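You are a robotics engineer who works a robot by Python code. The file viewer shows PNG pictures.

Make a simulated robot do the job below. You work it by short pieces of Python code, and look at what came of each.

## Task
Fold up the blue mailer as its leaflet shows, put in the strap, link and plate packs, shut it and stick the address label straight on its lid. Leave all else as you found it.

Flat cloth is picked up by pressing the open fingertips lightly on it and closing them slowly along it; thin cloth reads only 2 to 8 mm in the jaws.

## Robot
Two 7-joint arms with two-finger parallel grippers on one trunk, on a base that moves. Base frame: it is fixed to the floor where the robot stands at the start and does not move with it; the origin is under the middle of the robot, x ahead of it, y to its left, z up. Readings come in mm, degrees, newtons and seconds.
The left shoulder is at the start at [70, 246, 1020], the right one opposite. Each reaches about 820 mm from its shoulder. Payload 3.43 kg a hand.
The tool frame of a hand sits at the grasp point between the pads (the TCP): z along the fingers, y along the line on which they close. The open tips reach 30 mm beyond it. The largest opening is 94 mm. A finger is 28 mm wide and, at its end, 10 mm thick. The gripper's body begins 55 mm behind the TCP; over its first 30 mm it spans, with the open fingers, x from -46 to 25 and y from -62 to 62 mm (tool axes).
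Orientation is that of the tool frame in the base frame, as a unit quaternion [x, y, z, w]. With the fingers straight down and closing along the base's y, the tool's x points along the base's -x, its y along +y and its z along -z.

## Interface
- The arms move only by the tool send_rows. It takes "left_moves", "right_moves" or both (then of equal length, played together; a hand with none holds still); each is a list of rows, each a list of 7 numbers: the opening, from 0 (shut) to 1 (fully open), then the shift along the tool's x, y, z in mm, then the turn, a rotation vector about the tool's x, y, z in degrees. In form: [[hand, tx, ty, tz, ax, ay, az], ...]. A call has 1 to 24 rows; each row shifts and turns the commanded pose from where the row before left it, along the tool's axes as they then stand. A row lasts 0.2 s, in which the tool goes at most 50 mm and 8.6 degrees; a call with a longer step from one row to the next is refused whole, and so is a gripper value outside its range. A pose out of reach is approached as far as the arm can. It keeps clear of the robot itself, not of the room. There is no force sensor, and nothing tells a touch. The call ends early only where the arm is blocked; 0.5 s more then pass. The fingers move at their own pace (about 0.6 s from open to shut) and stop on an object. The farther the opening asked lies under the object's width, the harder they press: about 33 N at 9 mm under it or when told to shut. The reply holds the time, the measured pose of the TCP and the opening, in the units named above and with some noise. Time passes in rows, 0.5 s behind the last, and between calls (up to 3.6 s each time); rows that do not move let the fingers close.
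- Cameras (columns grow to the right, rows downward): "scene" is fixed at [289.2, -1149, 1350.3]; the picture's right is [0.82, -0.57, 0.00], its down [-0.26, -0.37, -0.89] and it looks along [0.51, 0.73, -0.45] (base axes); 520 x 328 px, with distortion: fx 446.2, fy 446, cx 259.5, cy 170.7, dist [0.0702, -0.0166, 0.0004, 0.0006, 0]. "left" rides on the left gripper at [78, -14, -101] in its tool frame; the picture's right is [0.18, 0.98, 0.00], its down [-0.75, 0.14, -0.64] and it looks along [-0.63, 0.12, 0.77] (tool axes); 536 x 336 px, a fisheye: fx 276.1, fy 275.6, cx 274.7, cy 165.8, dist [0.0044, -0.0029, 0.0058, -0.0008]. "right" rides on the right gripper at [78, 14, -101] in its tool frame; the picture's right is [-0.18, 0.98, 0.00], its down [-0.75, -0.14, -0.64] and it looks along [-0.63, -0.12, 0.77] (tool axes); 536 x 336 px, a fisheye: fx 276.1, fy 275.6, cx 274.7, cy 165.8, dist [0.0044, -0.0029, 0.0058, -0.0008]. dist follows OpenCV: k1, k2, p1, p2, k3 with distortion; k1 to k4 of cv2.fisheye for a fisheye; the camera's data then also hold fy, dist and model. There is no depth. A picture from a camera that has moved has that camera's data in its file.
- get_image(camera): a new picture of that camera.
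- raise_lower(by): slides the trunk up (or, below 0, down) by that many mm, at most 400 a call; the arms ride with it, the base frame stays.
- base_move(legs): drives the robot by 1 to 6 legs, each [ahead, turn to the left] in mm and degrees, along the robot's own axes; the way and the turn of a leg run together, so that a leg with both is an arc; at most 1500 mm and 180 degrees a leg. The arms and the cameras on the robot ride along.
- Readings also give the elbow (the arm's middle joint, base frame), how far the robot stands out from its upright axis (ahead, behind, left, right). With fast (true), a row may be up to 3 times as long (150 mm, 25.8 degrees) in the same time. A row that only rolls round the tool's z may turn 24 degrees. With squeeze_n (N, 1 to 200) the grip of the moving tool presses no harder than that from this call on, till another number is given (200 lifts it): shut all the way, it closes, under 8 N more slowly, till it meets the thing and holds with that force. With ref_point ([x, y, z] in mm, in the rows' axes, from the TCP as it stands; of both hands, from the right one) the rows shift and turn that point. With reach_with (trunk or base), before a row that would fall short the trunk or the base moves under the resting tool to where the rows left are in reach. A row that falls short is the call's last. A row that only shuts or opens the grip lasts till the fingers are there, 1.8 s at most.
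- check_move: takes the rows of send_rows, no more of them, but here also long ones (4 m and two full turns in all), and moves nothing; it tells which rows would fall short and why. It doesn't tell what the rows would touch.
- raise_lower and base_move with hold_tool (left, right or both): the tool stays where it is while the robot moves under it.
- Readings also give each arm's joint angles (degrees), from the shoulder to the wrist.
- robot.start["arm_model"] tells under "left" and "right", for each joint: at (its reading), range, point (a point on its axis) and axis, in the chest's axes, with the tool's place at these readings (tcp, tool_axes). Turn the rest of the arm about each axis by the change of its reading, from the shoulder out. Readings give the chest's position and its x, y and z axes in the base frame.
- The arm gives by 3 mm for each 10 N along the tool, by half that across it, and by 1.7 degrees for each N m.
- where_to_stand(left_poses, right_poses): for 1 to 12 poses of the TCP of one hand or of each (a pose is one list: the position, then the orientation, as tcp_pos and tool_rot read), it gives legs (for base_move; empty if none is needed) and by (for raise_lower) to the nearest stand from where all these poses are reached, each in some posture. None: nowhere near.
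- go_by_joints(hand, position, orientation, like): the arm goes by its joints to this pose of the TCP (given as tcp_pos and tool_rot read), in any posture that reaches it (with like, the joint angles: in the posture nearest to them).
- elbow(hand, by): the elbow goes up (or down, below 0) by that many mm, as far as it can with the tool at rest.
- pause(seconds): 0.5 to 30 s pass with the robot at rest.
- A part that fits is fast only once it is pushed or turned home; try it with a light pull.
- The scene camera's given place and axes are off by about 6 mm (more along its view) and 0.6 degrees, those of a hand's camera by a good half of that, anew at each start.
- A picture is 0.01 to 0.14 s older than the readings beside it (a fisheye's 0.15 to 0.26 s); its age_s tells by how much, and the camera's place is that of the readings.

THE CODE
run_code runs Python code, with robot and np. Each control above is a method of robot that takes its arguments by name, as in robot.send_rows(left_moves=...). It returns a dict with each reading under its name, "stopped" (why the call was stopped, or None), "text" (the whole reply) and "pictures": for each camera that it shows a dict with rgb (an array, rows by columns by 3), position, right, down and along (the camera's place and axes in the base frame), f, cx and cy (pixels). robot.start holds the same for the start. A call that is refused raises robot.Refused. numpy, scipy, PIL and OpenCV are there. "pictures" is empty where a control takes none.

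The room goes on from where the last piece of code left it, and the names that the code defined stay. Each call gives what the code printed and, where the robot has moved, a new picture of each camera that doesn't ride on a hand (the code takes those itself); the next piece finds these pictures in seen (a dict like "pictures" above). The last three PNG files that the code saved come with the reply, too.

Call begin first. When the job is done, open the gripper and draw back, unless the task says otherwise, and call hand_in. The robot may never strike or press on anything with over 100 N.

Request:
begin()

```text
The code runs in /workdir/runs/start0.
clock: 0.0
left_tcp_pos: [584.9, 124.3, 1154.3]
left_tool_rot: [0.0, 1.0, 0.0, 0.0]
left_grip_width: 94.1
left_joint angles: [136.5, -5.9, 22.0, 28.3, 42.1, -139.4, 69.9]
left_elbow: [287.4, 205.5, 1211.8]
right_tcp_pos: [385.0, -307.7, 1099.5]
right_tool_rot: [-0.001, 1.0, 0.001, 0.0]
right_grip_width: 94.1
right_joint angles: [169.6, 59.3, 43.2, 107.4, -0.3, -134.6, 87.9]
right_elbow: [120.8, -484.3, 1180.8]
trunk travel left (down, up): [-600.0, 240.0]
robot x, y, heading: [-2.3, -1.5, 0.0]
stands out: [641.0, 272.0, 309.0, 564.0]
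chest position: [0.0, -0.5, 1020.5]
chest axes: [[1.0, 0.0, -0.0001], [0.0, 1.0, 0.0001], [0.0001, -0.0001, 1.0]]
at 0 s; pictures: scene
```

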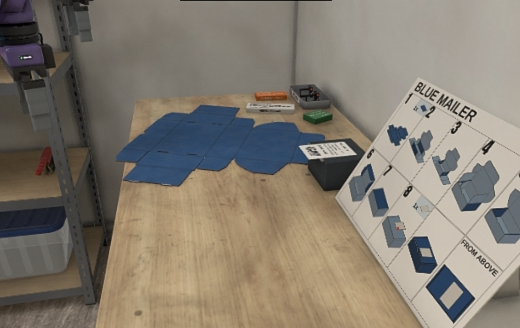

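```python
from PIL import Image
import pprint
pprint.pprint({k:v for k,v in robot.start.items() if k not in ('pictures',)})
def save(p,name,scale=2):
    im=Image.fromarray(p['rgb']); im=im.resize((im.width*scale,im.height*scale),Image.LANCZOS); im.save(name)
for c in ['left','right','scene']:
    r=robot.get_image(camera=c)
    p=r['pictures'][c]
    print({k:v for k,v in p.items() if k!='rgb'})
    save(p,c+'.png')
```

```text
{'arm_model': {'left': {'at': [136.5,
                               -5.92,
                               21.96,
                               28.25,
                               42.07,
                               -139.39,
                               69.92],
                        'axis': [[0.0, -1.0, 0.0001],
                                 [-0.7255, 0.0001, 0.6882],
                                 [-0.6846, 0.1031, -0.7216],
                                 [0.3372, 0.9225, -0.1881],
                                 [-0.9089, 0.2669, -0.3203],
                                 [-0.8137, -0.2976, 0.4994],
                                 [-0.0011, 0.0005, 1.0]],
                        'point': [[69.9, 177.2, 0.1],
                                  [69.9, 246.4, 0.0],
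                                  [129.3, 237.5, 62.7],
                                  [287.2, 205.5, 189.2],
                                  [377.2, 185.2, 251.0],
                                  [584.0, 124.5, 323.9],
                                  [584.0, 124.5, 268.9]],
                        'range': [[-66.0, 170.0],
                                  [-23.0, 147.0],
                                  [-147.0, 147.0],
                                  [2.0, 144.0],
                                  [-164.0, 164.0],
                                  [-164.0, 164.0],
                                  [-172.0, 172.0]],
                        'slides': [False,
                                   False,
                                   False,
                                   False,
                                   False,
                                   False,
                                   False],
                        'tcp': [584.2, 124.4, 133.9],
                        'tool_axes': [[-1.0, -0.0007, -0.0011],
                                      [-0.0007, 1.0, -0.0005],
                                      [0.0011, -0.0005, -1.0]]},
               'right': {'at': [169.6,
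                                59.29,
                                43.21,
                                107.36,
                                -0.28,
                                -134.58,
                                87.89],
                         'axis': [[0.0, -1.0, 0.0001],
                                  [0.9836, 0.0, -0.1804],
                                  [0.0921, -0.8597, 0.5024],
                                  [-0.5604, 0.3723, 0.7398],
                                  [0.7581, 0.5903, 0.2772],
                                  [0.8658, -0.0301, -0.4994],
                                  [0.0009, 0.0006, -1.0]],
                         'point': [[69.9, -176.9, 0.1],
                                   [69.9, -246.2, 0.1],
                                   [77.9, -320.8, 43.7],
                                   [120.9, -484.7, 158.8],
                                   [212.0, -442.8, 206.7],
                                   [384.4, -308.5, 269.7],
                                   [384.4, -308.5, 214.7]],
                         'range': [[-66.0, 170.0],
                                   [-23.0, 147.0],
                                   [-147.0, 147.0],
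                                   [2.0, 144.0],
                                   [-164.0, 164.0],
                                   [-164.0, 164.0],
                                   [-172.0, 172.0]],
                         'slides': [False,
                                    False,
                                    False,
                                    False,
                                    False,
                                    False,
                                    False],
                         'tcp': [384.6, -308.4, 79.7],
                         'tool_axes': [[-1.0, -0.0017, -0.0009],
                                       [-0.0017, 1.0, 0.0006],
                                       [0.0009, 0.0006, -1.0]]}},
 'chest axes': [[1.0, 0.0, -0.0001],
                [0.0, 1.0, 0.0001],
                [0.0001, -0.0001, 1.0]],
 'chest position': [0.0, -0.5, 1020.5],
 'clock': 0.0,
 'left_elbow': [287.4, 205.5, 1211.8],
 'left_grip_width': 94.1,
 'left_joint angles': [136.5, -5.9, 22.0, 28.3, 42.1, -139.4, 69.9],
 'left_tcp_pos': [584.9, 124.3, 1154.3],
 'left_tool_rot': [0.0, 1.0, 0.0, 0.0],
 'right_elbow': [120.8, -484.3, 1180.8],
 'right_grip_width': 94.1,
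 'right_joint angles': [169.6, 59.3, 43.2, 107.4, -0.3, -134.6, 87.9],
 'right_tcp_pos': [385.0, -307.7, 1099.5],
 'right_tool_rot': [-0.001, 1.0, 0.001, 0.0],
 'robot x, y, heading': [-2.3, -1.5, 0.0],
 'stands out': [641.0, 272.0, 309.0, 564.0],
 'stopped': None,
 'text': 'clock: 0.0\n'
         'left_tcp_pos: [584.9, 124.3, 1154.3]\n'
         'left_tool_rot: [0.0, 1.0, 0.0, 0.0]\n'
         'left_grip_width: 94.1\n'
         'left_joint angles: [136.5, -5.9, 22.0, 28.3, 42.1, -139.4, 69.9]\n'
         'left_elbow: [287.4, 205.5, 1211.8]\n'
         'right_tcp_pos: [385.0, -307.7, 1099.5]\n'
         'right_tool_rot: [-0.001, 1.0, 0.001, 0.0]\n'
         'right_grip_width: 94.1\n'
         'right_joint angles: [169.6, 59.3, 43.2, 107.4, -0.3, -134.6, 87.9]\n'
         'right_elbow: [120.8, -484.3, 1180.8]\n'
         'trunk travel left (down, up): [-600.0, 240.0]\n'
         'robot x, y, heading: [-2.3, -1.5, 0.0]\n'
         'stands out: [641.0, 272.0, 309.0, 564.0]\n'
         'chest position: [0.0, -0.5, 1020.5]\n'
         'chest axes: [[1.0, 0.0, -0.0001], [0.0, 1.0, 0.0001], [0.0001, '
         '-0.0001, 1.0]]',
 'trunk travel left (down, up)': [-600.0, 240.0]}
{'position': array([ 505.1,  110.8, 1255.8]), 'right': array([-0.1848,  0.9828,  0.0021]), 'down': array([0.753 , 0.1403, 0.6429]), 'along': array([ 0.6315,  0.1203, -0.766 ]), 'f': 276.1, 'cx': 274.7, 'cy': 165.8, 'fy': 275.6, 'dist': array([ 0.0044, -0.0029,  0.0058, -0.0008]), 'model': 'fisheye', 'age_s': 0.214}
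{'position': array([ 308. , -294. , 1200.3]), 'right': array([0.1809, 0.9835, 0.002 ]), 'down': array([ 0.7541, -0.1401,  0.6416]), 'along': array([ 0.6313, -0.1146, -0.767 ]), 'f': 276.1, 'cx': 274.7, 'cy': 165.8, 'fy': 275.6, 'dist': array([ 0.0044, -0.0029,  0.0058, -0.0008]), 'model': 'fisheye', 'age_s': 0.226}
{'position': array([  289.2, -1149. ,  1350.3]), 'right': array([ 0.8213, -0.5705,  0.    ]), 'down': array([-0.2564, -0.3692, -0.8933]), 'along': array([ 0.5096,  0.7337, -0.4495]), 'f': 446.2, 'cx': 259.5, 'cy': 170.7, 'fy': 446.0, 'dist': array([ 0.0702, -0.0166,  0.0004,  0.0006,  0.    ]), 'model': 'radial', 'age_s': 0.083}
at 0 s; pictures: left.png, right.png, scene.png
```

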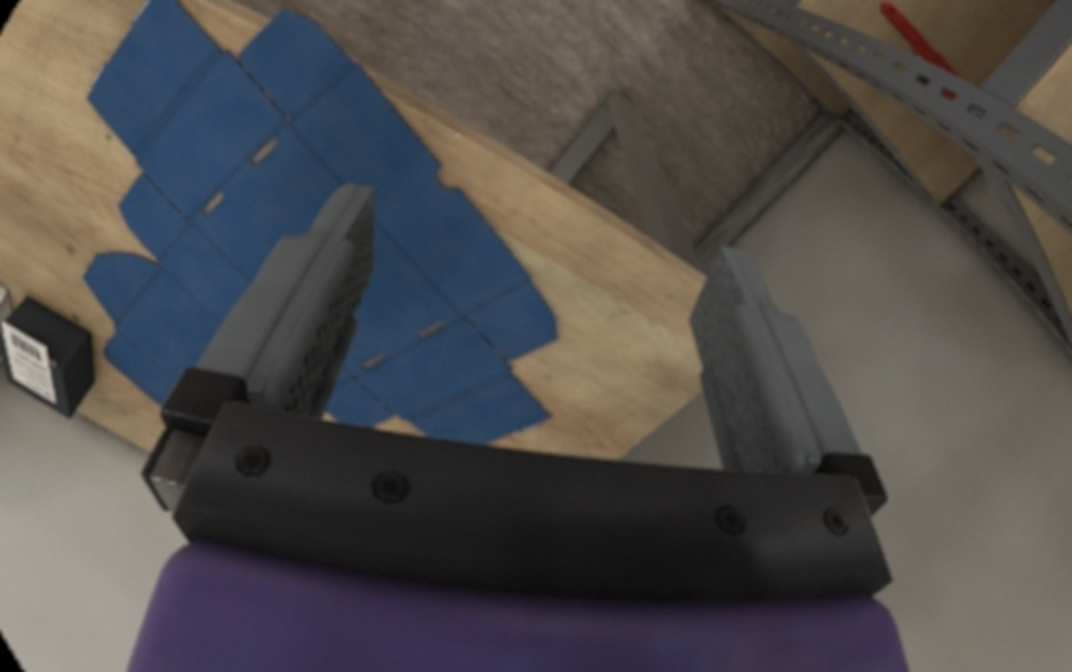

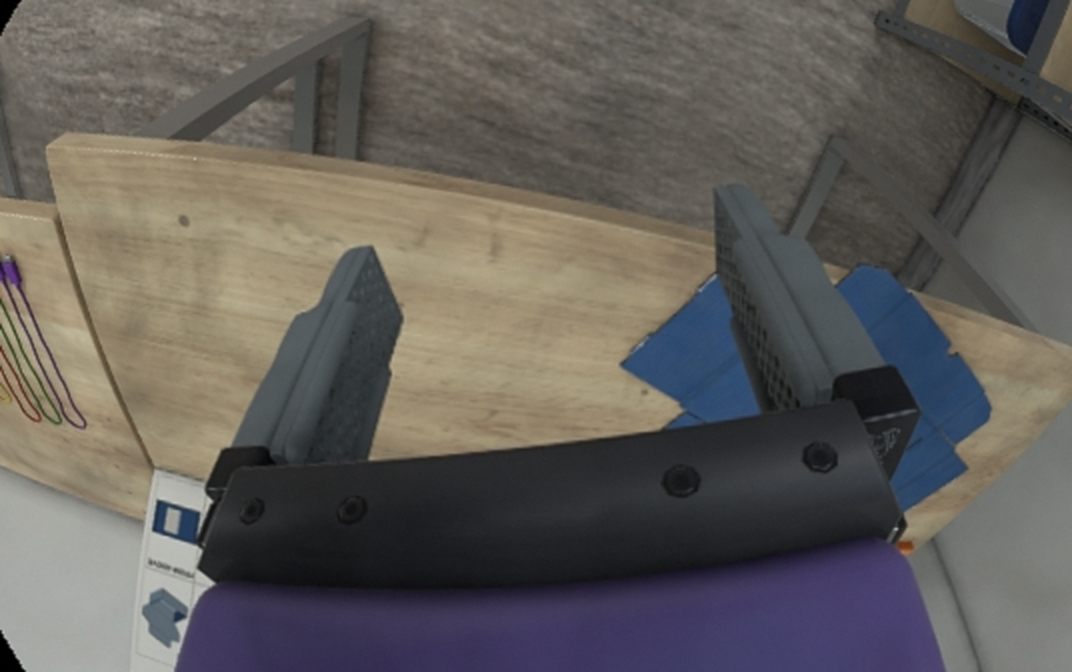

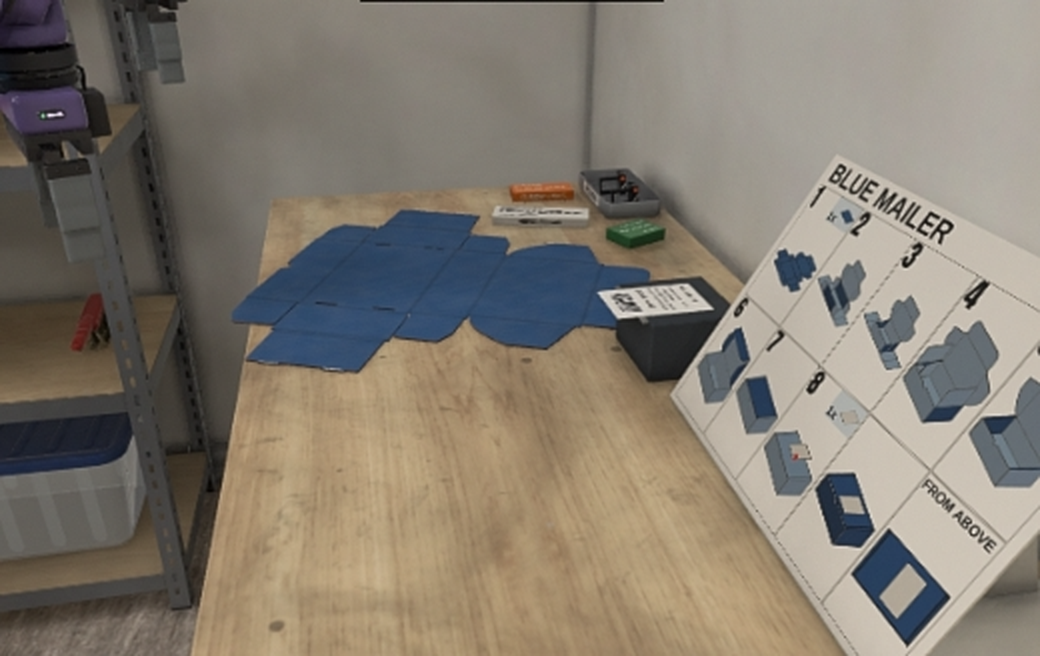

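```python
import cv2
from scipy.spatial.transform import Rotation as Rot, Slerp
np.set_printoptions(precision=1,suppress=True,linewidth=160)
def Kof(p): return np.array([[p['f'],0,p['cx']],[0,p['fy'],p['cy']],[0,0,1.]])
def Rof(p): return np.array([p['right'],p['down'],p['along']],float)  # base->cam
def ray(p,uv):
    uv=np.array(uv,float).reshape(-1,1,2)
    if p['model']=='fisheye':
        q=uv.reshape(-1,2); x=(q[:,0]-p['cx'])/p['f']; y=(q[:,1]-p['cy'])/p['fy']
        td=np.hypot(x,y); th=td.copy(); k=p['dist']
        for i in range(20): th=td/(1+k[0]*th**2+k[1]*th**4+k[2]*th**6+k[3]*th**8)
        s=np.sin(th)/np.maximum(td,1e-9)
        d=np.stack([x*s,y*s,np.cos(th)],1)
    else:
        n=cv2.undistortPoints(uv,Kof(p),np.array(p['dist'],float)).reshape(-1,2)
        d=np.c_[n,np.ones(len(n))]; d/=np.linalg.norm(d,axis=1)[:,None]
    return d@Rof(p)
def proj(p,P):
    P=np.array(P,float).reshape(-1,3); c=(P-p['position'])@Rof(p).T
    if p['model']=='fisheye':
        r=np.hypot(c[:,0],c[:,1]); th=np.arctan2(r,c[:,2]); k=p['dist']
        td=th*(1+k[0]*th**2+k[1]*th**4+k[2]*th**6+k[3]*th**8); s=td/np.maximum(r,1e-9)
        return np.stack([p['cx']+p['f']*c[:,0]*s,p['cy']+p['fy']*c[:,1]*s],1)
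    o,_=cv2.projectPoints(c,np.zeros(3),np.zeros(3),Kof(p),np.array(p['dist'],float)); return o.reshape(-1,2)
def onz(p,uv,z):
    d=ray(p,uv); t=(z-p['position'][2])/d[:,2]; return p['position']+d*t[:,None]
def tri(*obs):
    A=np.zeros((3,3));b=np.zeros(3); L=[]
    for p,uv in obs:
        d=ray(p,uv)[0]; M=np.eye(3)-np.outer(d,d); A+=M; b+=M@p['position']; L.append((M,p['position']))
    X=np.linalg.solve(A,b); return X,[round(float(np.linalg.norm(M@(X-o))),1) for M,o in L]
PICS={}
def pic(c,name=None):
    p=robot.get_image(camera=c)['pictures'][c]
    if name: PICS[name]=p
    return p
L0=pic('left','L0');R0=pic('right','R0');S0=pic('scene','S0')
# outer corners
print(tri((L0,(551/2,415/2)),(R0,(967/2,467/2)),(S0,(401/2,209/2))))
print(tri((L0,(89/2,96/2)),(R0,(621/2,365/2)),(S0,(360/2,371/2))))
print(tri((L0,(265/2,152/2)),(S0,(326/2,304/2))))
```

```text
(array([968.8, 201.8, 847.6]), [5.6, 5.3, 9.8])
(array([ 649.7, -292.5,  848.4]), [7.6, 2.2, 9.5])
(array([697.3, -97. , 850.5]), [6.4, 6.4])
at 0 s; pictures: none, as the robot has not moved
```

```python
from PIL import ImageDraw
def ortho(p,z,xr,yr,s=1.0,grid=50,name=None):
    # view from above: up = +x, left = +y
    W=int((yr[1]-yr[0])*s);H=int((xr[1]-xr[0])*s)
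    ys=yr[1]-(np.arange(W)+.5)/s; xs=xr[1]-(np.arange(H)+.5)/s
    Y,X=np.meshgrid(ys,xs); P=np.stack([X,Y,np.full_like(X,z)],-1).reshape(-1,3)
    uv=proj(p,P).astype(np.float32); 
    back=((P-p['position'])@np.array(p['along']))<=0; uv[back]=-10
    uv=uv.reshape(H,W,2)
    im=cv2.remap(p['rgb'],uv[...,0],uv[...,1],cv2.INTER_CUBIC)
    im=Image.fromarray(im)
    if grid:
        d=ImageDraw.Draw(im,'RGBA')
        for x in range(int(np.ceil(xr[0]/grid))*grid,int(xr[1]),grid):
            v=(xr[1]-x)*s; d.line([(0,v),(W,v)],fill=(255,255,0,70)); d.text((1,v),str(x),fill=(255,0,0,255))
        for y in range(int(np.ceil(yr[0]/grid))*grid,int(yr[1]),grid):
            u=(yr[1]-y)*s; d.line([(u,0),(u,H)],fill=(255,255,0,70)); d.text((u+1,1),str(y),fill=(255,0,0,255))
    if name: im.save(name)
    return im
ortho(S0,848,(400,1400),(-1000,500),0.8,100,'a.png');ortho(L0,848,(400,1400),(-1000,500),0.8,100,'b.png');ortho(R0,848,(400,1400),(-1000,500),0.8,100,'c.png')
```

```text
at 0 s; pictures: a.png, b.png, c.png
```

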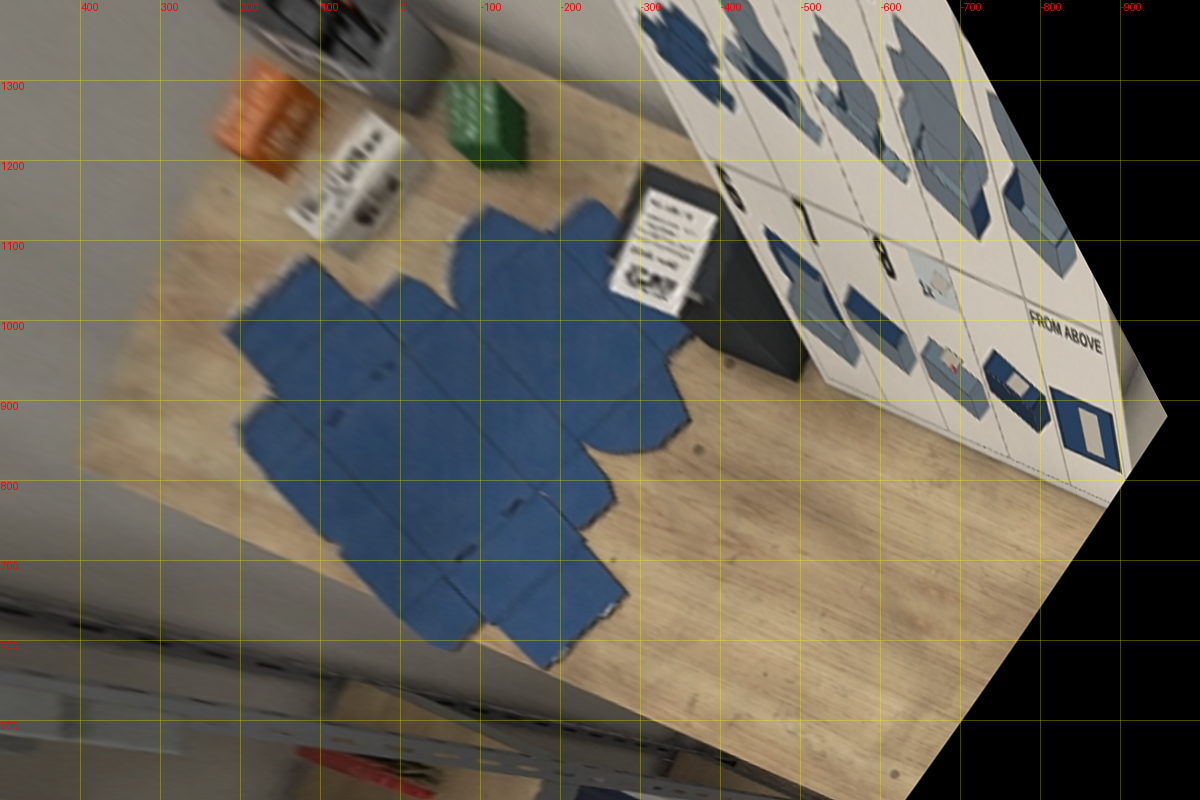

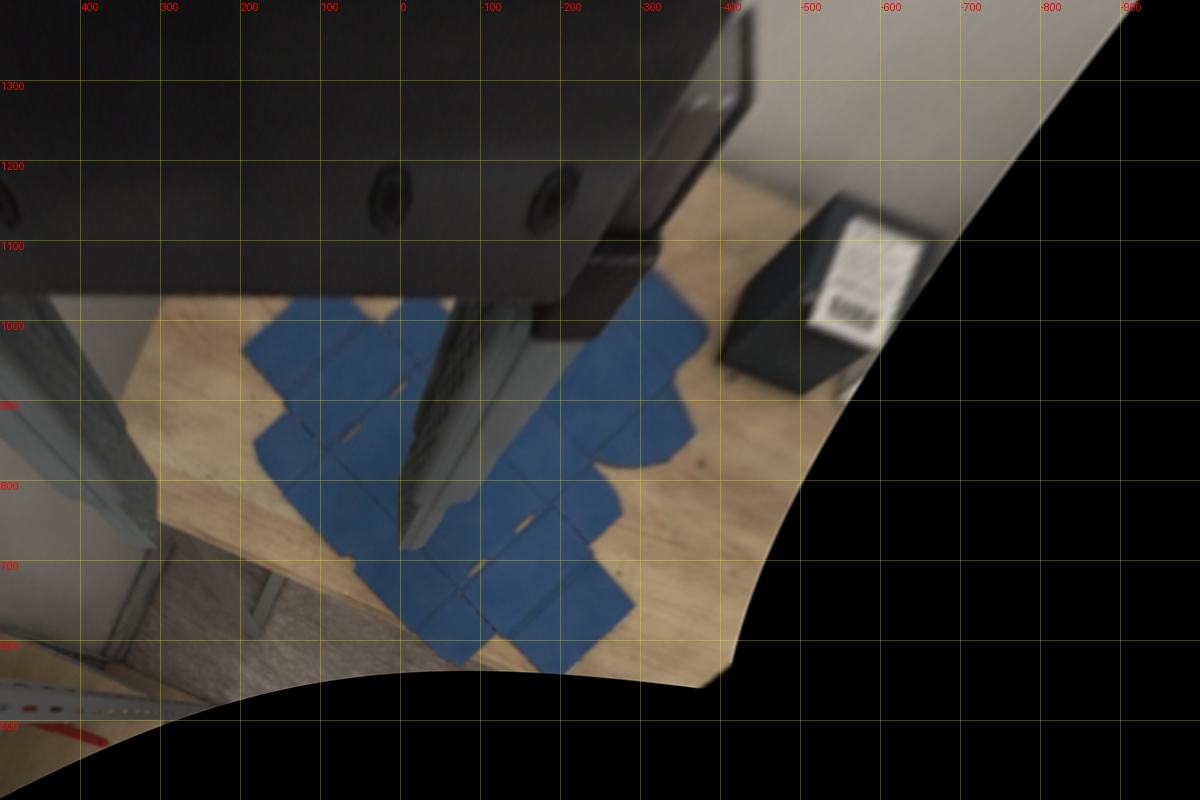

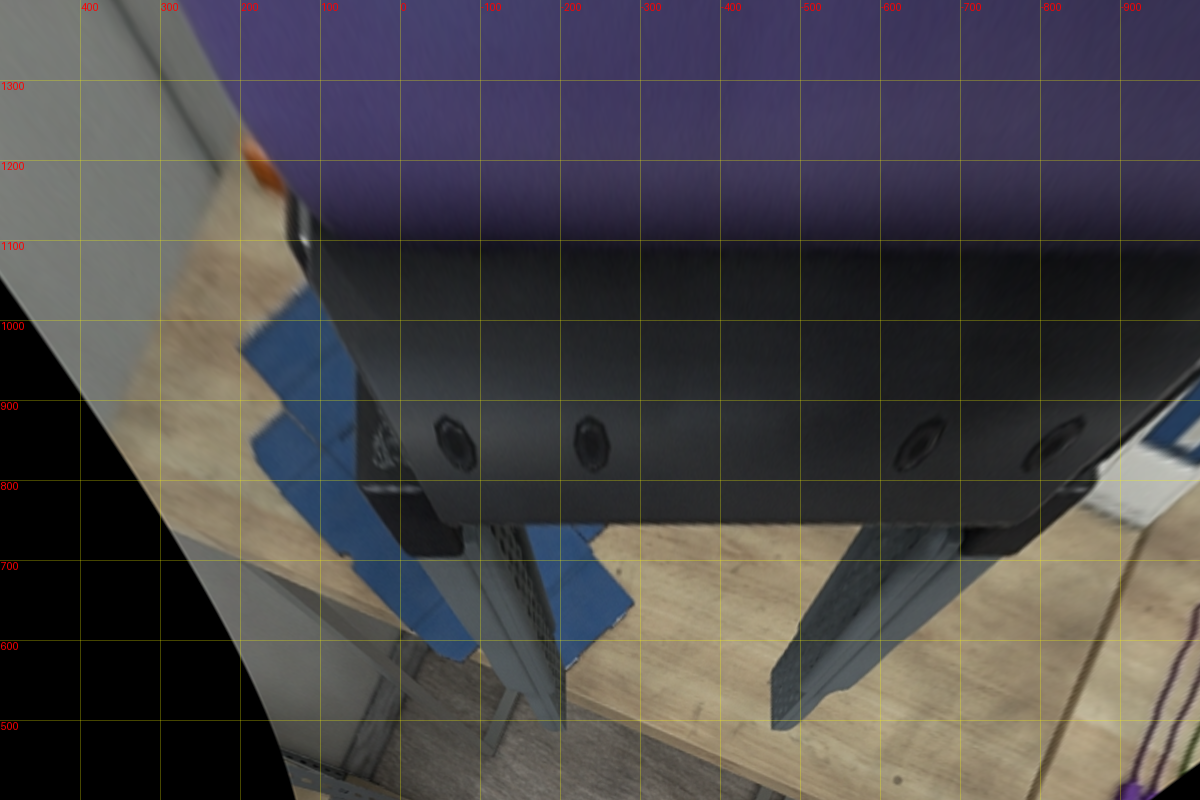

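```python
ST=dict(robot.start)
CMD={}
GRIP={'left':1.0,'right':1.0}
def upd(r):
    for k,v in r.items():
        if k not in('pictures',): ST[k]=v
def meas(h): return np.array(ST[h+'_tcp_pos'],float), Rot.from_quat(ST[h+'_tool_rot'])
def sync(h=None):
    for k in ([h] if h else ['left','right']): CMD[k]=meas(k)
sync()
def frame(z,y=None,x=None):
    z=np.array(z,float); z/=np.linalg.norm(z)
    if y is not None:
        y=np.array(y,float); y-=z*(y@z); y/=np.linalg.norm(y); x=np.cross(y,z)
    else:
        x=np.array(x,float); x-=z*(x@z); x/=np.linalg.norm(x); y=np.cross(z,x)
    return Rot.from_matrix(np.c_[x,y,z])
def nsteps(a,b,mm,deg):
    return max(1,int(np.ceil(max(np.linalg.norm(b[0]-a[0])/mm,np.degrees((a[1].inv()*b[1]).magnitude())/deg))))
def interp(a,b,n):
    rv=(a[1].inv()*b[1]).as_rotvec()
    return [(a[0]+(b[0]-a[0])*i/n,a[1]*Rot.from_rotvec(rv*i/n)) for i in range(1,n+1)]
def torows(a,poses,g):
    rows=[]
    for i,b in enumerate(poses):
        gi=g[i] if hasattr(g,'__len__') else g
        rows.append([float(gi)]+list(map(float,a[1].inv().apply(b[0]-a[0])))+list(map(float,np.degrees((a[1].inv()*b[1]).as_rotvec())))); a=b
    return rows
def err(h):
    p,R=meas(h); return (p-CMD[h][0]).round(1), round(float(np.degrees((CMD[h][1].inv()*R).magnitude())),1)
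def status(hs=('left','right')):
    for h in hs: print(h,'pos',meas(h)[0],'err',*err(h),'w',ST[h+'_grip_width'],'q',np.round(ST[h+'_joint angles']).astype(int))
def play(left=None,right=None,gl=None,gr=None,quiet=False,**kw):
    P={'left':left,'right':right}; G={'left':gl,'right':gr}
    hs=[h for h in P if P[h] is not None]; n=max(len(P[h]) for h in hs)
    for h in hs:
        P[h]=list(P[h])+[P[h][-1]]*(n-len(P[h]))
        g=GRIP[h] if G[h] is None else G[h]
        G[h]=list(g)+[g[-1]]*(n-len(g)) if hasattr(g,'__len__') else [g]*n
    for s in range(0,n,24):
        args={h+'_moves':torows(CMD[h],P[h][s:s+24],G[h][s:s+24]) for h in hs}
        r=robot.send_rows(**args,**kw); upd(r)
        for h in hs: CMD[h]=P[h][s:s+24][-1]; GRIP[h]=G[h][s:s+24][-1]
        if r['stopped']:
            print('STOPPED',r['stopped']); print(r['text']); status(hs)
            for h in hs: sync(h)
            return False
    if not quiet: status(hs)
    return True
def path(h,wps,mm=40,deg=8,start=None):
    a=start or CMD[h]; out=[]
    for w in wps:
        b=(np.array(w[0],float) if w[0] is not None else a[0], w[1] if w[1] is not None else a[1])
        out+=interp(a,b,nsteps(a,b,mm,deg)); a=b
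    return out
def go(h,p=None,R=None,g=None,mm=40,deg=8,**kw):
    return play(**{h:path(h,[(p,R)],mm,deg),'g'+h[0]:g},**kw)
def gow(h,wps,g=None,mm=40,deg=8,**kw):
    return play(**{h:path(h,wps,mm,deg),'g'+h[0]:g},**kw)
def grip(h,g,**kw): return play(**{h:[CMD[h]],'g'+h[0]:g},**kw)
def check(h,wps):
    a=CMD[h]; ps=[]
    for w in wps:
        b=(np.array(w[0],float) if w[0] is not None else a[0], w[1] if w[1] is not None else a[1]); ps.append(b); a=b
    r=robot.check_move(**{h+'_moves':torows(CMD[h],ps,GRIP[h])}); return r
print(onz(S0,[(336,199),(418,327)],848), onz(S0,[(90,303),(106,243)],0))
def hd(a): a=np.radians(a); return np.array([np.cos(a),np.sin(a),0])
UP=np.array([0,0,1.])
def down(yaw,tilt=0):
    # fingers down, tipped by tilt toward heading yaw; camera behind
    t=np.radians(tilt); z=-UP*np.cos(t)+hd(yaw)*np.sin(t); return frame(z,y=hd(yaw+90))
r=check('right',[((640,-600,1130),down(-30,25))]); print(r['text'])
```

```text
[[ 918.3 -540.7  848. ]
 [ 758.8 -878.9  848. ]] [[530.8 446.3   0. ]
 [718.4 829.9   0. ]]
right hand would fall short: row 1 (row 1: the arm is stretched; short by 40.0 mm and 4.0 degrees; the last pose is in reach with the trunk moved by 100.0 mm; with reach_with the robot looks for a place from which the rows are in reach)
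at 0 s; pictures: scene
```

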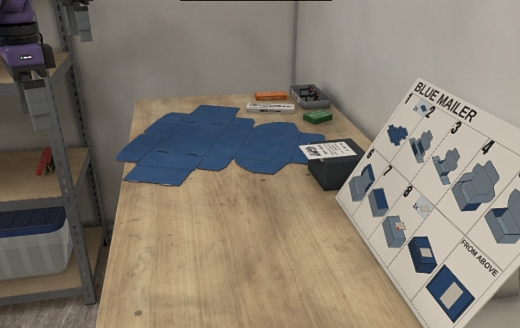

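```python
r=robot.raise_lower(by=120); upd(r); sync(); status()
print(check('right',[((640,-600,1130),down(-26,25))])['text'])
go('right',(620,-600,1130),down(-26,25))
p=pic('right','leaf1'); Image.fromarray(p['rgb'][::-1,::-1]).resize((1608,1008),Image.LANCZOS).save('a.png')
```

```text
left pos [ 585.2  123.3 1272.5] err [0. 0. 0.] 0.0 w 94.1 q [ 136   -6   22   28   42 -139   70]
right pos [ 385.3 -309.9 1219.1] err [0. 0. 0.] 0.0 w 94.1 q [ 170   59   43  107    0 -134   88]
every row is in reach
right pos [ 615.8 -600.7 1128. ] err [-4.2 -0.7 -2. ] 0.3 w 94.1 q [126  56  55  48 -52 -90  41]
at 5 s; pictures: scene, a.png
```

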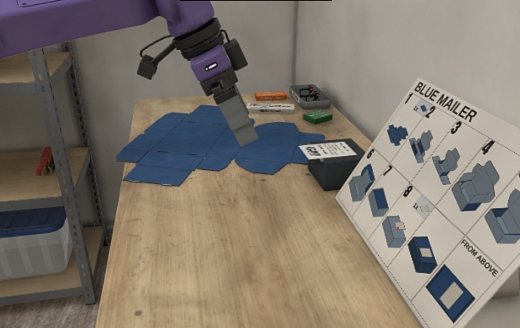

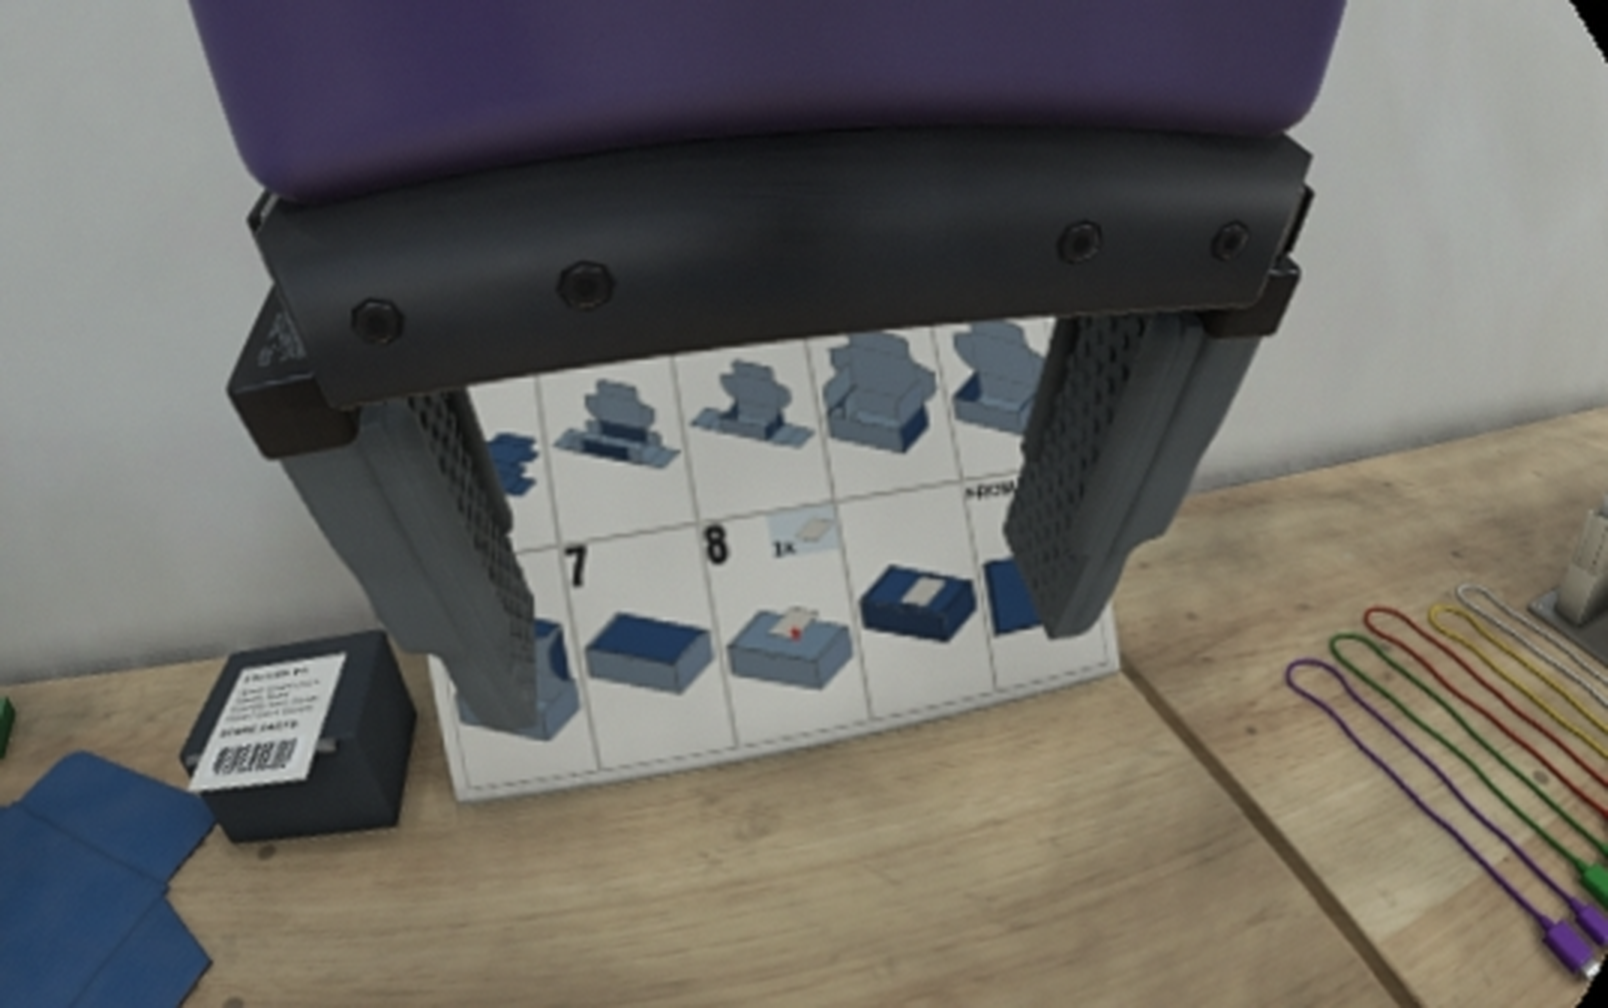

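```python
def flip(u,v,s=3): return (535.5-u/s+0.0,335.5-v/s+0.0)
p=PICS['leaf1']
print(tri((p,flip(457,800)),(S0,(335.5,199))))
print(tri((p,flip(229,841)),(S0,(324,190))))
bl=onz(p,[flip(457,800),flip(1120,672)],848); print(bl, np.degrees(np.arctan2(*(bl[0]-bl[1])[1::-1]))-90,np.linalg.norm(bl[0]-bl[1]))
n=(bl[0]-bl[1])/np.linalg.norm(bl[0]-bl[1]); d=ray(S0,[(418,78)])[0]; t=((bl[0]-S0['position'])@n)/(d@n); tl=S0['position']+t*d; print(tl,tl-bl[0],np.linalg.norm(tl-bl[0]))
print(tri((p,flip(795,632)),(S0,(796/2,456/2))))
print(tri((p,flip(190,792)),(S0,(598/2,291/2))),tri((p,flip(305,781)),(S0,(617/2,318/2))),tri((p,flip(347,652)),(S0,(712/2,309/2))))
status()
```

```text
(array([ 909.4, -549.1,  856.7]), [1.8, 1.8])
(array([1057.2, -366.9,  762.1]), [15.2, 15.2])
[[ 922.4 -549.7  848. ]
 [ 744.6 -944.1  848. ]] -24.266161374888554 432.6358873563828
[1047.3 -606.  1113.4] [124.9 -56.3 265.4] 298.6411662233512
(array([ 850.4, -756.5,  918.1]), [0.7, 0.7])
(array([ 916.1, -408.6,  929.4]), [1.4, 1.4]) (array([ 887.7, -476.5,  928.6]), [0.9, 0.9]) (array([ 990. , -521. ,  931.7]), [1.2, 1.2])
left pos [ 583.9  124.1 1273.6] err [-1.3  0.8  1.1] 0.0 w 94.1 q [ 136   -6   22   28   42 -140   70]
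right pos [ 615.8 -600.7 1128. ] err [-4.2 -0.7 -2. ] 0.3 w 94.1 q [126  56  55  48 -52 -90  41]
at 5 s; pictures: none, as the robot has not moved
```

```python
CAMT={'left':(np.array([78,-14,-101.]),),'right':(np.array([78,14,-101.]),)}
def viewdir(h,uv):
    p=L0 if h=='left' else R0
    Rt=Rot.from_quat(robot.start[h+'_tool_rot'])
    return Rt.inv().apply(ray(p,[uv])[0])
def lookpose(h,target,R,dist,uv=(275,100)):
    d=R.apply(viewdir(h,uv)); cam=np.array(target,float)-d*dist
    return cam-R.apply(CAMT[h][0]),R
print(viewdir('right',(275,100)),viewdir('right',(275,5)),viewdir('right',(275,200)))
go('right',(450,-450,1200),down(-24,10))
r=robot.base_move(legs=[[0,-24.5],[100,0]]); upd(r); sync(); print(r['text'])
```

```text
[-0.4 -0.1  0.9] [-0.1 -0.   1. ] [-0.7 -0.1  0.7]
right pos [ 449.5 -451.1 1200.5] err [-0.5 -1.1  0.5] 0.3 w 94.1 q [ 158   72   51   95  -25 -138   94]
clock: 9.7
left_tcp_pos: [672.1, -177.3, 1274.8]
left_tool_rot: [0.217, 0.976, -0.001, 0.001]
left_grip_width: 94.1
left_joint angles: [136.4, -5.9, 22.4, 27.9, 42.0, -139.9, 70.3]
left_elbow: [440.8, 21.2, 1328.8]
right_tcp_pos: [307.2, -640.5, 1201.9]
right_tool_rot: [0.413, 0.906, -0.035, 0.08]
right_grip_width: 94.1
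right_joint angles: [157.8, 71.9, 51.2, 94.4, -24.2, -137.8, 93.9]
right_elbow: [-11.1, -563.9, 1234.8]
trunk travel left (down, up): [-720.0, 120.0]
robot x, y, heading: [92.8, -39.8, -25.1]
stands out: [639.0, 272.0, 309.0, 582.0]
chest position: [89.8, -41.0, 1139.0]
chest axes: [[0.9062, -0.4229, 0.0011], [0.4229, 0.9062, 0.0001], [-0.0011, 0.0004, 1.0]]
at 10 s; pictures: scene
```

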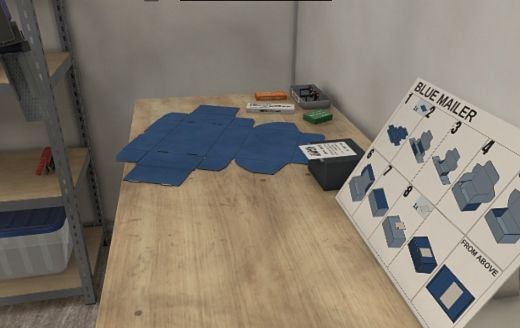

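```python
LB=np.array([916,-549,851.]); Lu=hd(-114.3); Lv=np.array([124.9,-56.3,265.4]); Lv/=np.linalg.norm(Lv)
def leafpt(a,b): return LB+Lu*a+Lv*b
for a,b in [(85,200),(210,200),(335,200),(85,70),(210,70),(335,70)]:
    ps=lookpose('right',leafpt(a,b),down(-24.3,35),230); print(a,b,ps[0],check('right',[ps])['text'])
```

```text
85 200 [ 894.9 -627.9 1102.3] right hand would fall short: row 1 (row 1: the arm is stretched; short by 258.0 mm and 16.0 degrees; no clear posture reaches the last pose from here; it does with the base 300.0 mm ahead and 0.0 to the left; with reach_with the robot looks for a place from which the rows are in reach)
210 200 [ 843.5 -741.8 1102.3] right hand would fall short: row 1 (row 1: the arm is stretched; short by 258.0 mm and 17.0 degrees; no clear posture reaches the last pose from here; it does with the base 300.0 mm ahead and 0.0 to the left; with reach_with the robot looks for a place from which the rows are in reach)
335 200 [ 792.1 -855.8 1102.3] right hand would fall short: row 1 (row 1: the arm is stretched; short by 277.0 mm and 18.0 degrees; no clear posture reaches the last pose from here; it does with the base 300.0 mm ahead and 0.0 to the left; with reach_with the robot looks for a place from which the rows are in reach)
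85 70 [ 840.6 -603.4  986.8] right hand would fall short: row 1 (row 1: the arm is stretched; short by 169.0 mm and 10.0 degrees; no clear posture reaches the last pose from here; it does with the base 200.0 mm ahead and 0.0 to the left; with reach_with the robot looks for a place from which the rows are in reach)
210 70 [ 789.1 -717.3  986.8] right hand would fall short: row 1 (row 1: the arm is stretched; short by 171.0 mm and 12.0 degrees; no clear posture reaches the last pose from here; it does with the base 200.0 mm ahead and 0.0 to the left; with reach_with the robot looks for a place from which the rows are in reach)
335 70 [ 737.7 -831.3  986.8] right hand would fall short: row 1 (row 1: the arm is stretched; short by 197.0 mm and 14.0 degrees; no clear posture reaches the last pose from here; it does with the base 200.0 mm ahead and 0.0 to the left; with reach_with the robot looks for a place from which the rows are in reach)
at 10 s; pictures: scene
```

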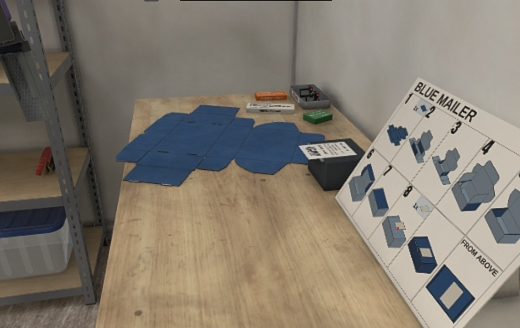

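```python
RB=np.array([92.8,-39.8,0])
tp=RB+hd(-24.5)*400+hd(65.5)*(-230)+UP*1150
for R in [down(-24.5,-35),down(65.5,0),down(100,0)]:
    print(check('right',[(tp,R)])['text'])
```

```text
every row is in reach
every row is in reach
every row is in reach
at 10 s; pictures: scene
```

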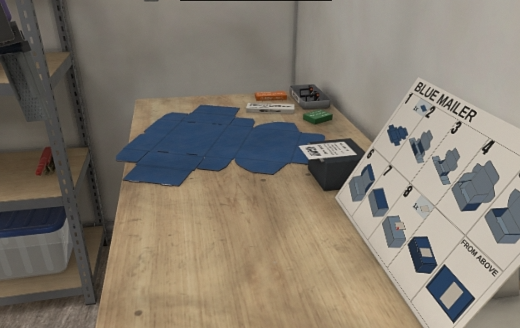

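```python
def show(p,name,s=2,fl=True):
    a=p['rgb'][::-1,::-1] if fl else p['rgb']
    Image.fromarray(a).resize((a.shape[1]*s,a.shape[0]*s),Image.LANCZOS).save(name)
go('right',tp,down(-24.5,-35))
show(pic('right','body1'),'a.png')
go('right',tp,down(80,0))
show(pic('right','body2'),'b.png'); print(ST['stands out'])
```

```text
right pos [ 364.3 -414.9 1148.9] err [ 2.9  0.1 -1.1] 0.4 w 94.1 q [ 145   36   43   93   30 -144   96]
right pos [ 362.9 -415.6 1149.1] err [ 1.5 -0.6 -0.9] 0.2 w 94.1 q [ 116   59   95  115  -11 -140    9]
[640.0, 272.0, 309.0, 549.0]
at 15 s; pictures: scene, a.png, b.png
```

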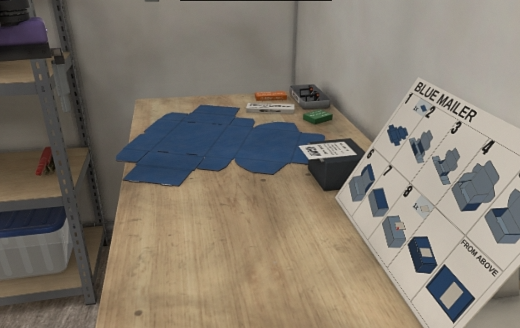

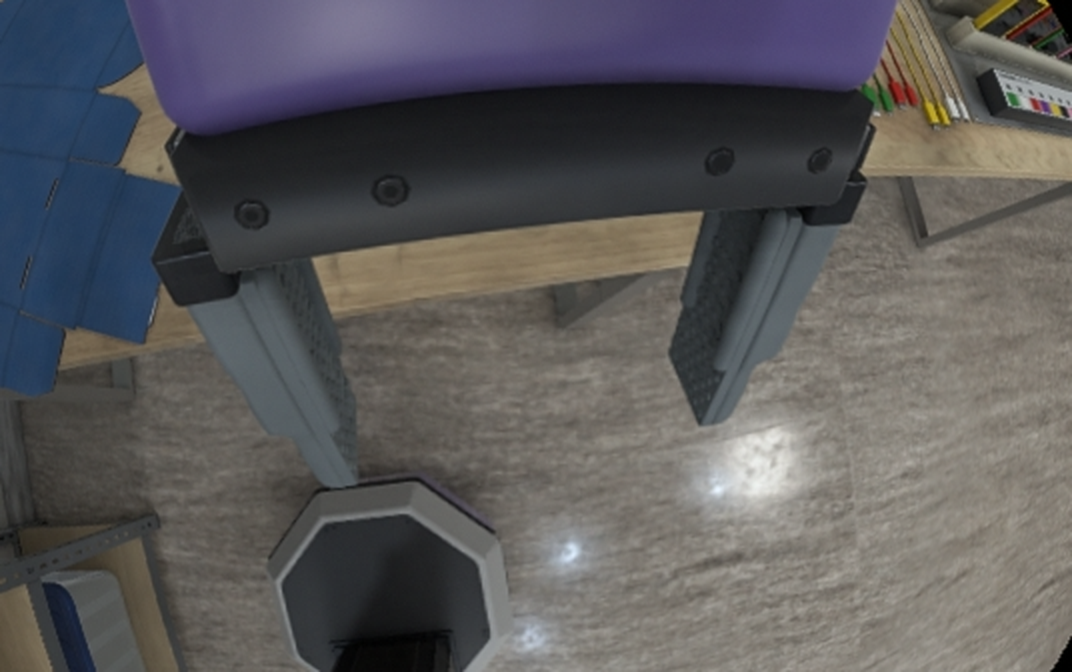

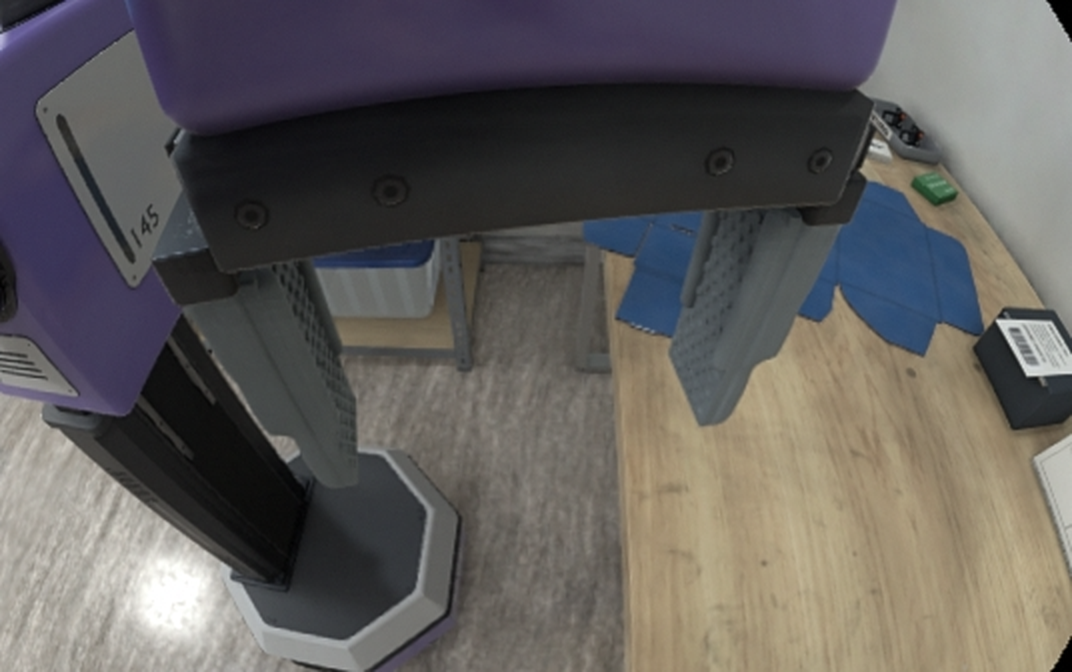

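```python
go('right',tp+hd(-24.5)*0+UP*(-60)+hd(65.5)*(-60),down(115,5))
show(pic('right','body3'),'b.png')
def T(P):
    P=np.array(P,float); return np.stack([P@hd(-24.5),P@hd(65.5),P[...,2]],-1)
def f2(u,v): return flip(u,v,2)
print(T(onz(PICS['body2'],[f2(603,285),f2(620,480),f2(627,660)],848)))
print(T(onz(PICS['body2'],[f2(465,370),f2(579,371)],0)),T(onz(PICS['body1'],[f2(565,327),f2(135,398),f2(158,523)],0)))
print(T(RB))
```

```text
right pos [ 340.6 -470.8 1088.8] err [ 4.1 -1.2 -1.2] 0.2 w 94.1 q [  95   71  108  118  -18 -141  -35]
[[ 563.7  107.8  848. ]
 [ 573.5 -113.   848. ]
 [ 578.5 -257.4  848. ]]
[[281.9 608.    0. ]
 [603.3 627.4   0. ]] [[ 608.9 -477.6    0. ]
 [ 587.7  630.9    0. ]
 [ 263.9  620.3    0. ]]
[100.9   2.3   0. ]
at 16 s; pictures: scene, b.png
```

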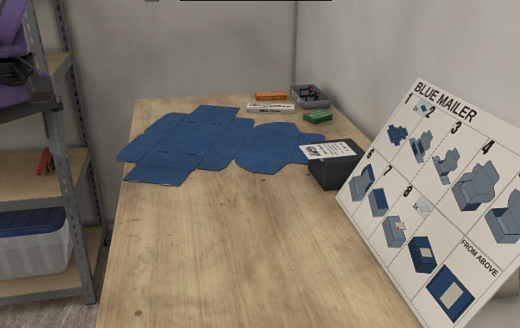

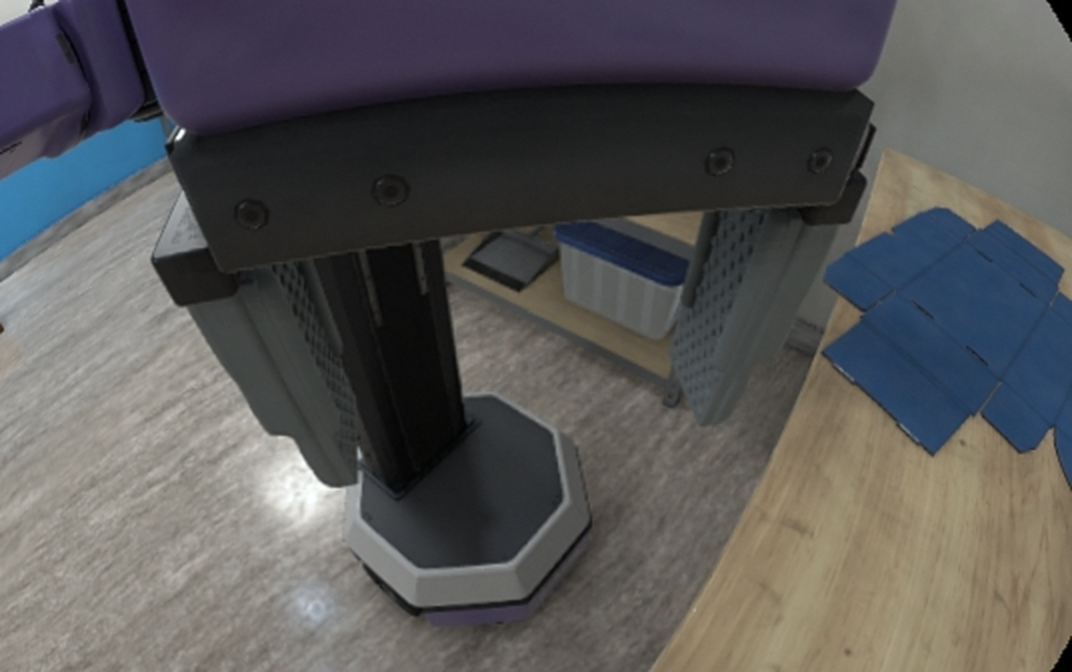

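```python
go('right',tp+hd(-24.5)*30+UP*(-20)+hd(65.5)*(-20),down(100,22))
show(pic('right','body4'),'b.png')
```

```text
right pos [ 381.9 -444.4 1129.1] err [ 1.5  1.2 -0.9] 0.3 w 94.1 q [ 101   62  103  102   -5 -136  -23]
at 18 s; pictures: scene, b.png
```

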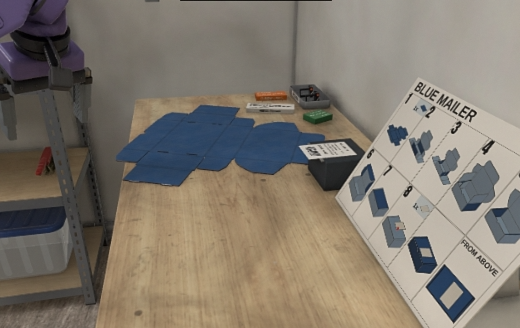

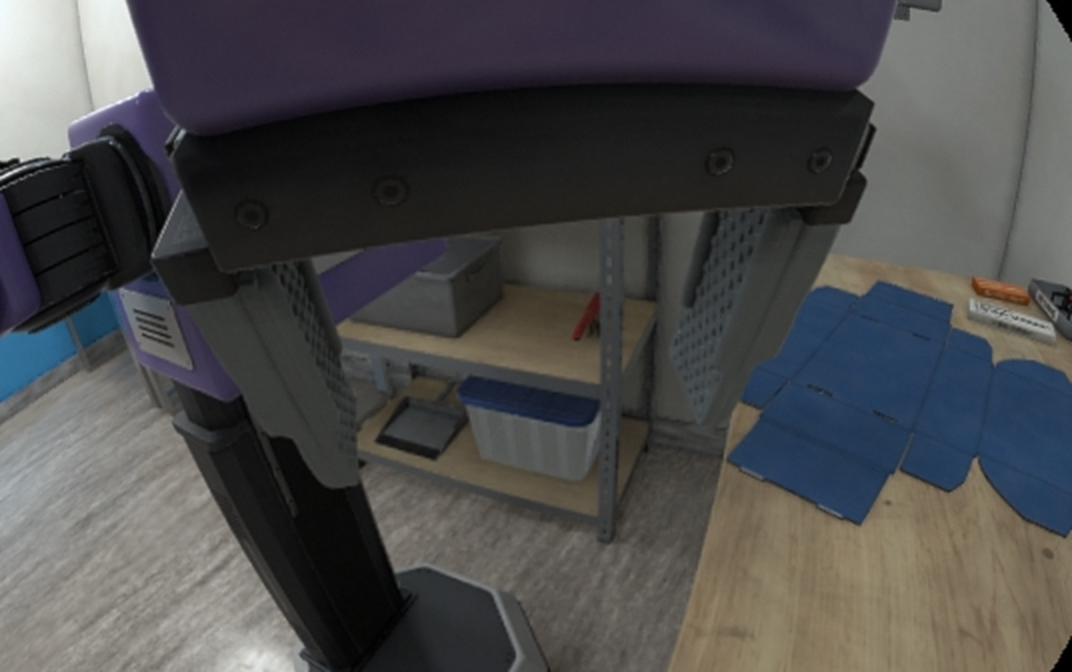

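```python
b2,b4=PICS['body2'],PICS['body4']
for a,b in [((126,415),(228,402)),((72,394),(188,370))]:
    X,e=tri((b2,f2(*a)),(b4,f2(*b))); print(T(X)-T(RB),e)
# plate points assumed symmetric about the mid plane
for uv in [(133,286),(38,106),(178,318)]:
    d=ray(b2,[f2(*uv)])[0]
    for v in (-100,-60,0): 
        t=(v+2-T(b2['position'])[1])/T(d)[1]; print(uv,v,T(b2['position']+t*d)-T(RB))
X,e=tri((b2,f2(292,586)),(PICS['body3'],f2(398,497)));print(T(X)-T(RB),e)
```

```text
[ 147.4 -174.   996.8] [5.5, 5.5]
[ 114.5 -178.9 1020.4] [4.6, 4.6]
(133, 286) -100 [ 127.3 -100.3 1034. ]
(133, 286) -60 [ 73.3 -60.3 992.4]
(133, 286) 0 [ -7.6  -0.3 930. ]
(38, 106) -100 [ 128.3 -100.3 1176.4]
(38, 106) -60 [  74.5  -60.3 1162.2]
(38, 106) 0 [  -6.2   -0.3 1141. ]
(178, 318) -100 [ 152.4 -100.3 1002.6]
(178, 318) -60 [103.2 -60.3 954.9]
(178, 318) 0 [ 29.5  -0.3 883.5]
[ -18.6 -132.8  309.6] [7.3, 7.3]
at 18 s; pictures: none, as the robot has not moved
```

```python
go('right',tp+UP*40+hd(-24.5)*30,down(-24.5,10))
r=robot.base_move(legs=[[270,0]]); upd(r); sync(); print(r['stopped'],ST['robot x, y, heading'])
for a,b in [(85,200),(210,200),(335,200),(85,70),(210,70),(335,70)]:
    ps=lookpose('right',leafpt(a,b),down(-24.3,35),230); print(a,b,ps[0],check('right',[ps])['text'])
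```

```text
right pos [ 389.7 -427.5 1188.4] err [ 1.  -0.1 -1.6] 0.5 w 94.1 q [ 134   57   80  111  -21 -127   99]
None [347.0, -162.4, -25.1]
85 200 [ 894.9 -627.9 1102.3] every row is in reach
210 200 [ 843.5 -741.8 1102.3] every row is in reach
335 200 [ 792.1 -855.8 1102.3] every row is in reach
85 70 [ 840.6 -603.4  986.8] every row is in reach
210 70 [ 789.1 -717.3  986.8] every row is in reach
335 70 [ 737.7 -831.3  986.8] every row is in reach
at 23 s; pictures: scene
```

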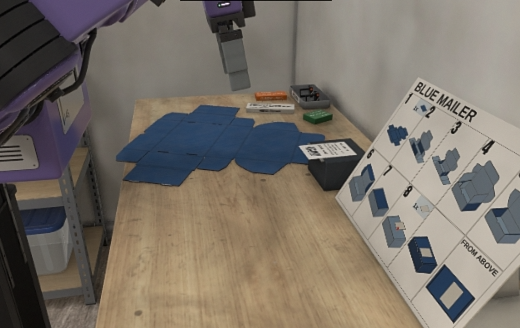

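```python
def rectify(p,O,U,V,ur,vr,s,name=None):
    W=int((ur[1]-ur[0])*s);H=int((vr[1]-vr[0])*s)
    us=ur[0]+(np.arange(W)+.5)/s; vs=vr[1]-(np.arange(H)+.5)/s
    A,B=np.meshgrid(us,vs); P=O+A[...,None]*U+B[...,None]*V
    uv=proj(p,P.reshape(-1,3)).astype(np.float32).reshape(H,W,2)
    im=Image.fromarray(cv2.remap(p['rgb'],uv[...,0],uv[...,1],cv2.INTER_LANCZOS4))
    if name: im.save(name)
    return im
def avgpic(c,name=None,n=4):
    ps=[pic(c) for i in range(n)]; p=dict(ps[-1])
    p['rgb']=np.mean([q['rgb'].astype(float) for q in ps],0).round().astype(np.uint8)
    p['position']=np.mean([q['position'] for q in ps],0)
    for k in('right','down','along'):
        v=np.mean([q[k] for q in ps],0); p[k]=v/np.linalg.norm(v)
    if name: PICS[name]=p
    return p
for nm,(a,b) in zip('abc',[(125,200),(210,200),(335,200)]):
    ps=lookpose('right',leafpt(a,b),down(-24.3,35),215); go('right',*ps); upd(robot.pause(seconds=0.5))
    p=avgpic('right','leaf'+nm); rectify(p,LB,Lu,Lv,(a-140,a+140),(b-90,b+90),5,nm+'.png')
```

```text
right pos [ 890.6 -670.8 1094.8] err [ 0.7  0.  -0.2] 0.3 w 94.1 q [104  37  86  72 -77 -82  60]
right pos [ 857.9 -749.4 1094.1] err [ 3.  -1.1 -0.9] 0.2 w 94.1 q [102  45  90  70 -76 -81  49]
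right pos [ 805.1 -862.7 1092.5] err [ 1.6 -0.5 -2.5] 0.2 w 94.1 q [101  50  91  57 -70 -80  29]
at 30 s; pictures: scene, a.png, b.png, c.png
```

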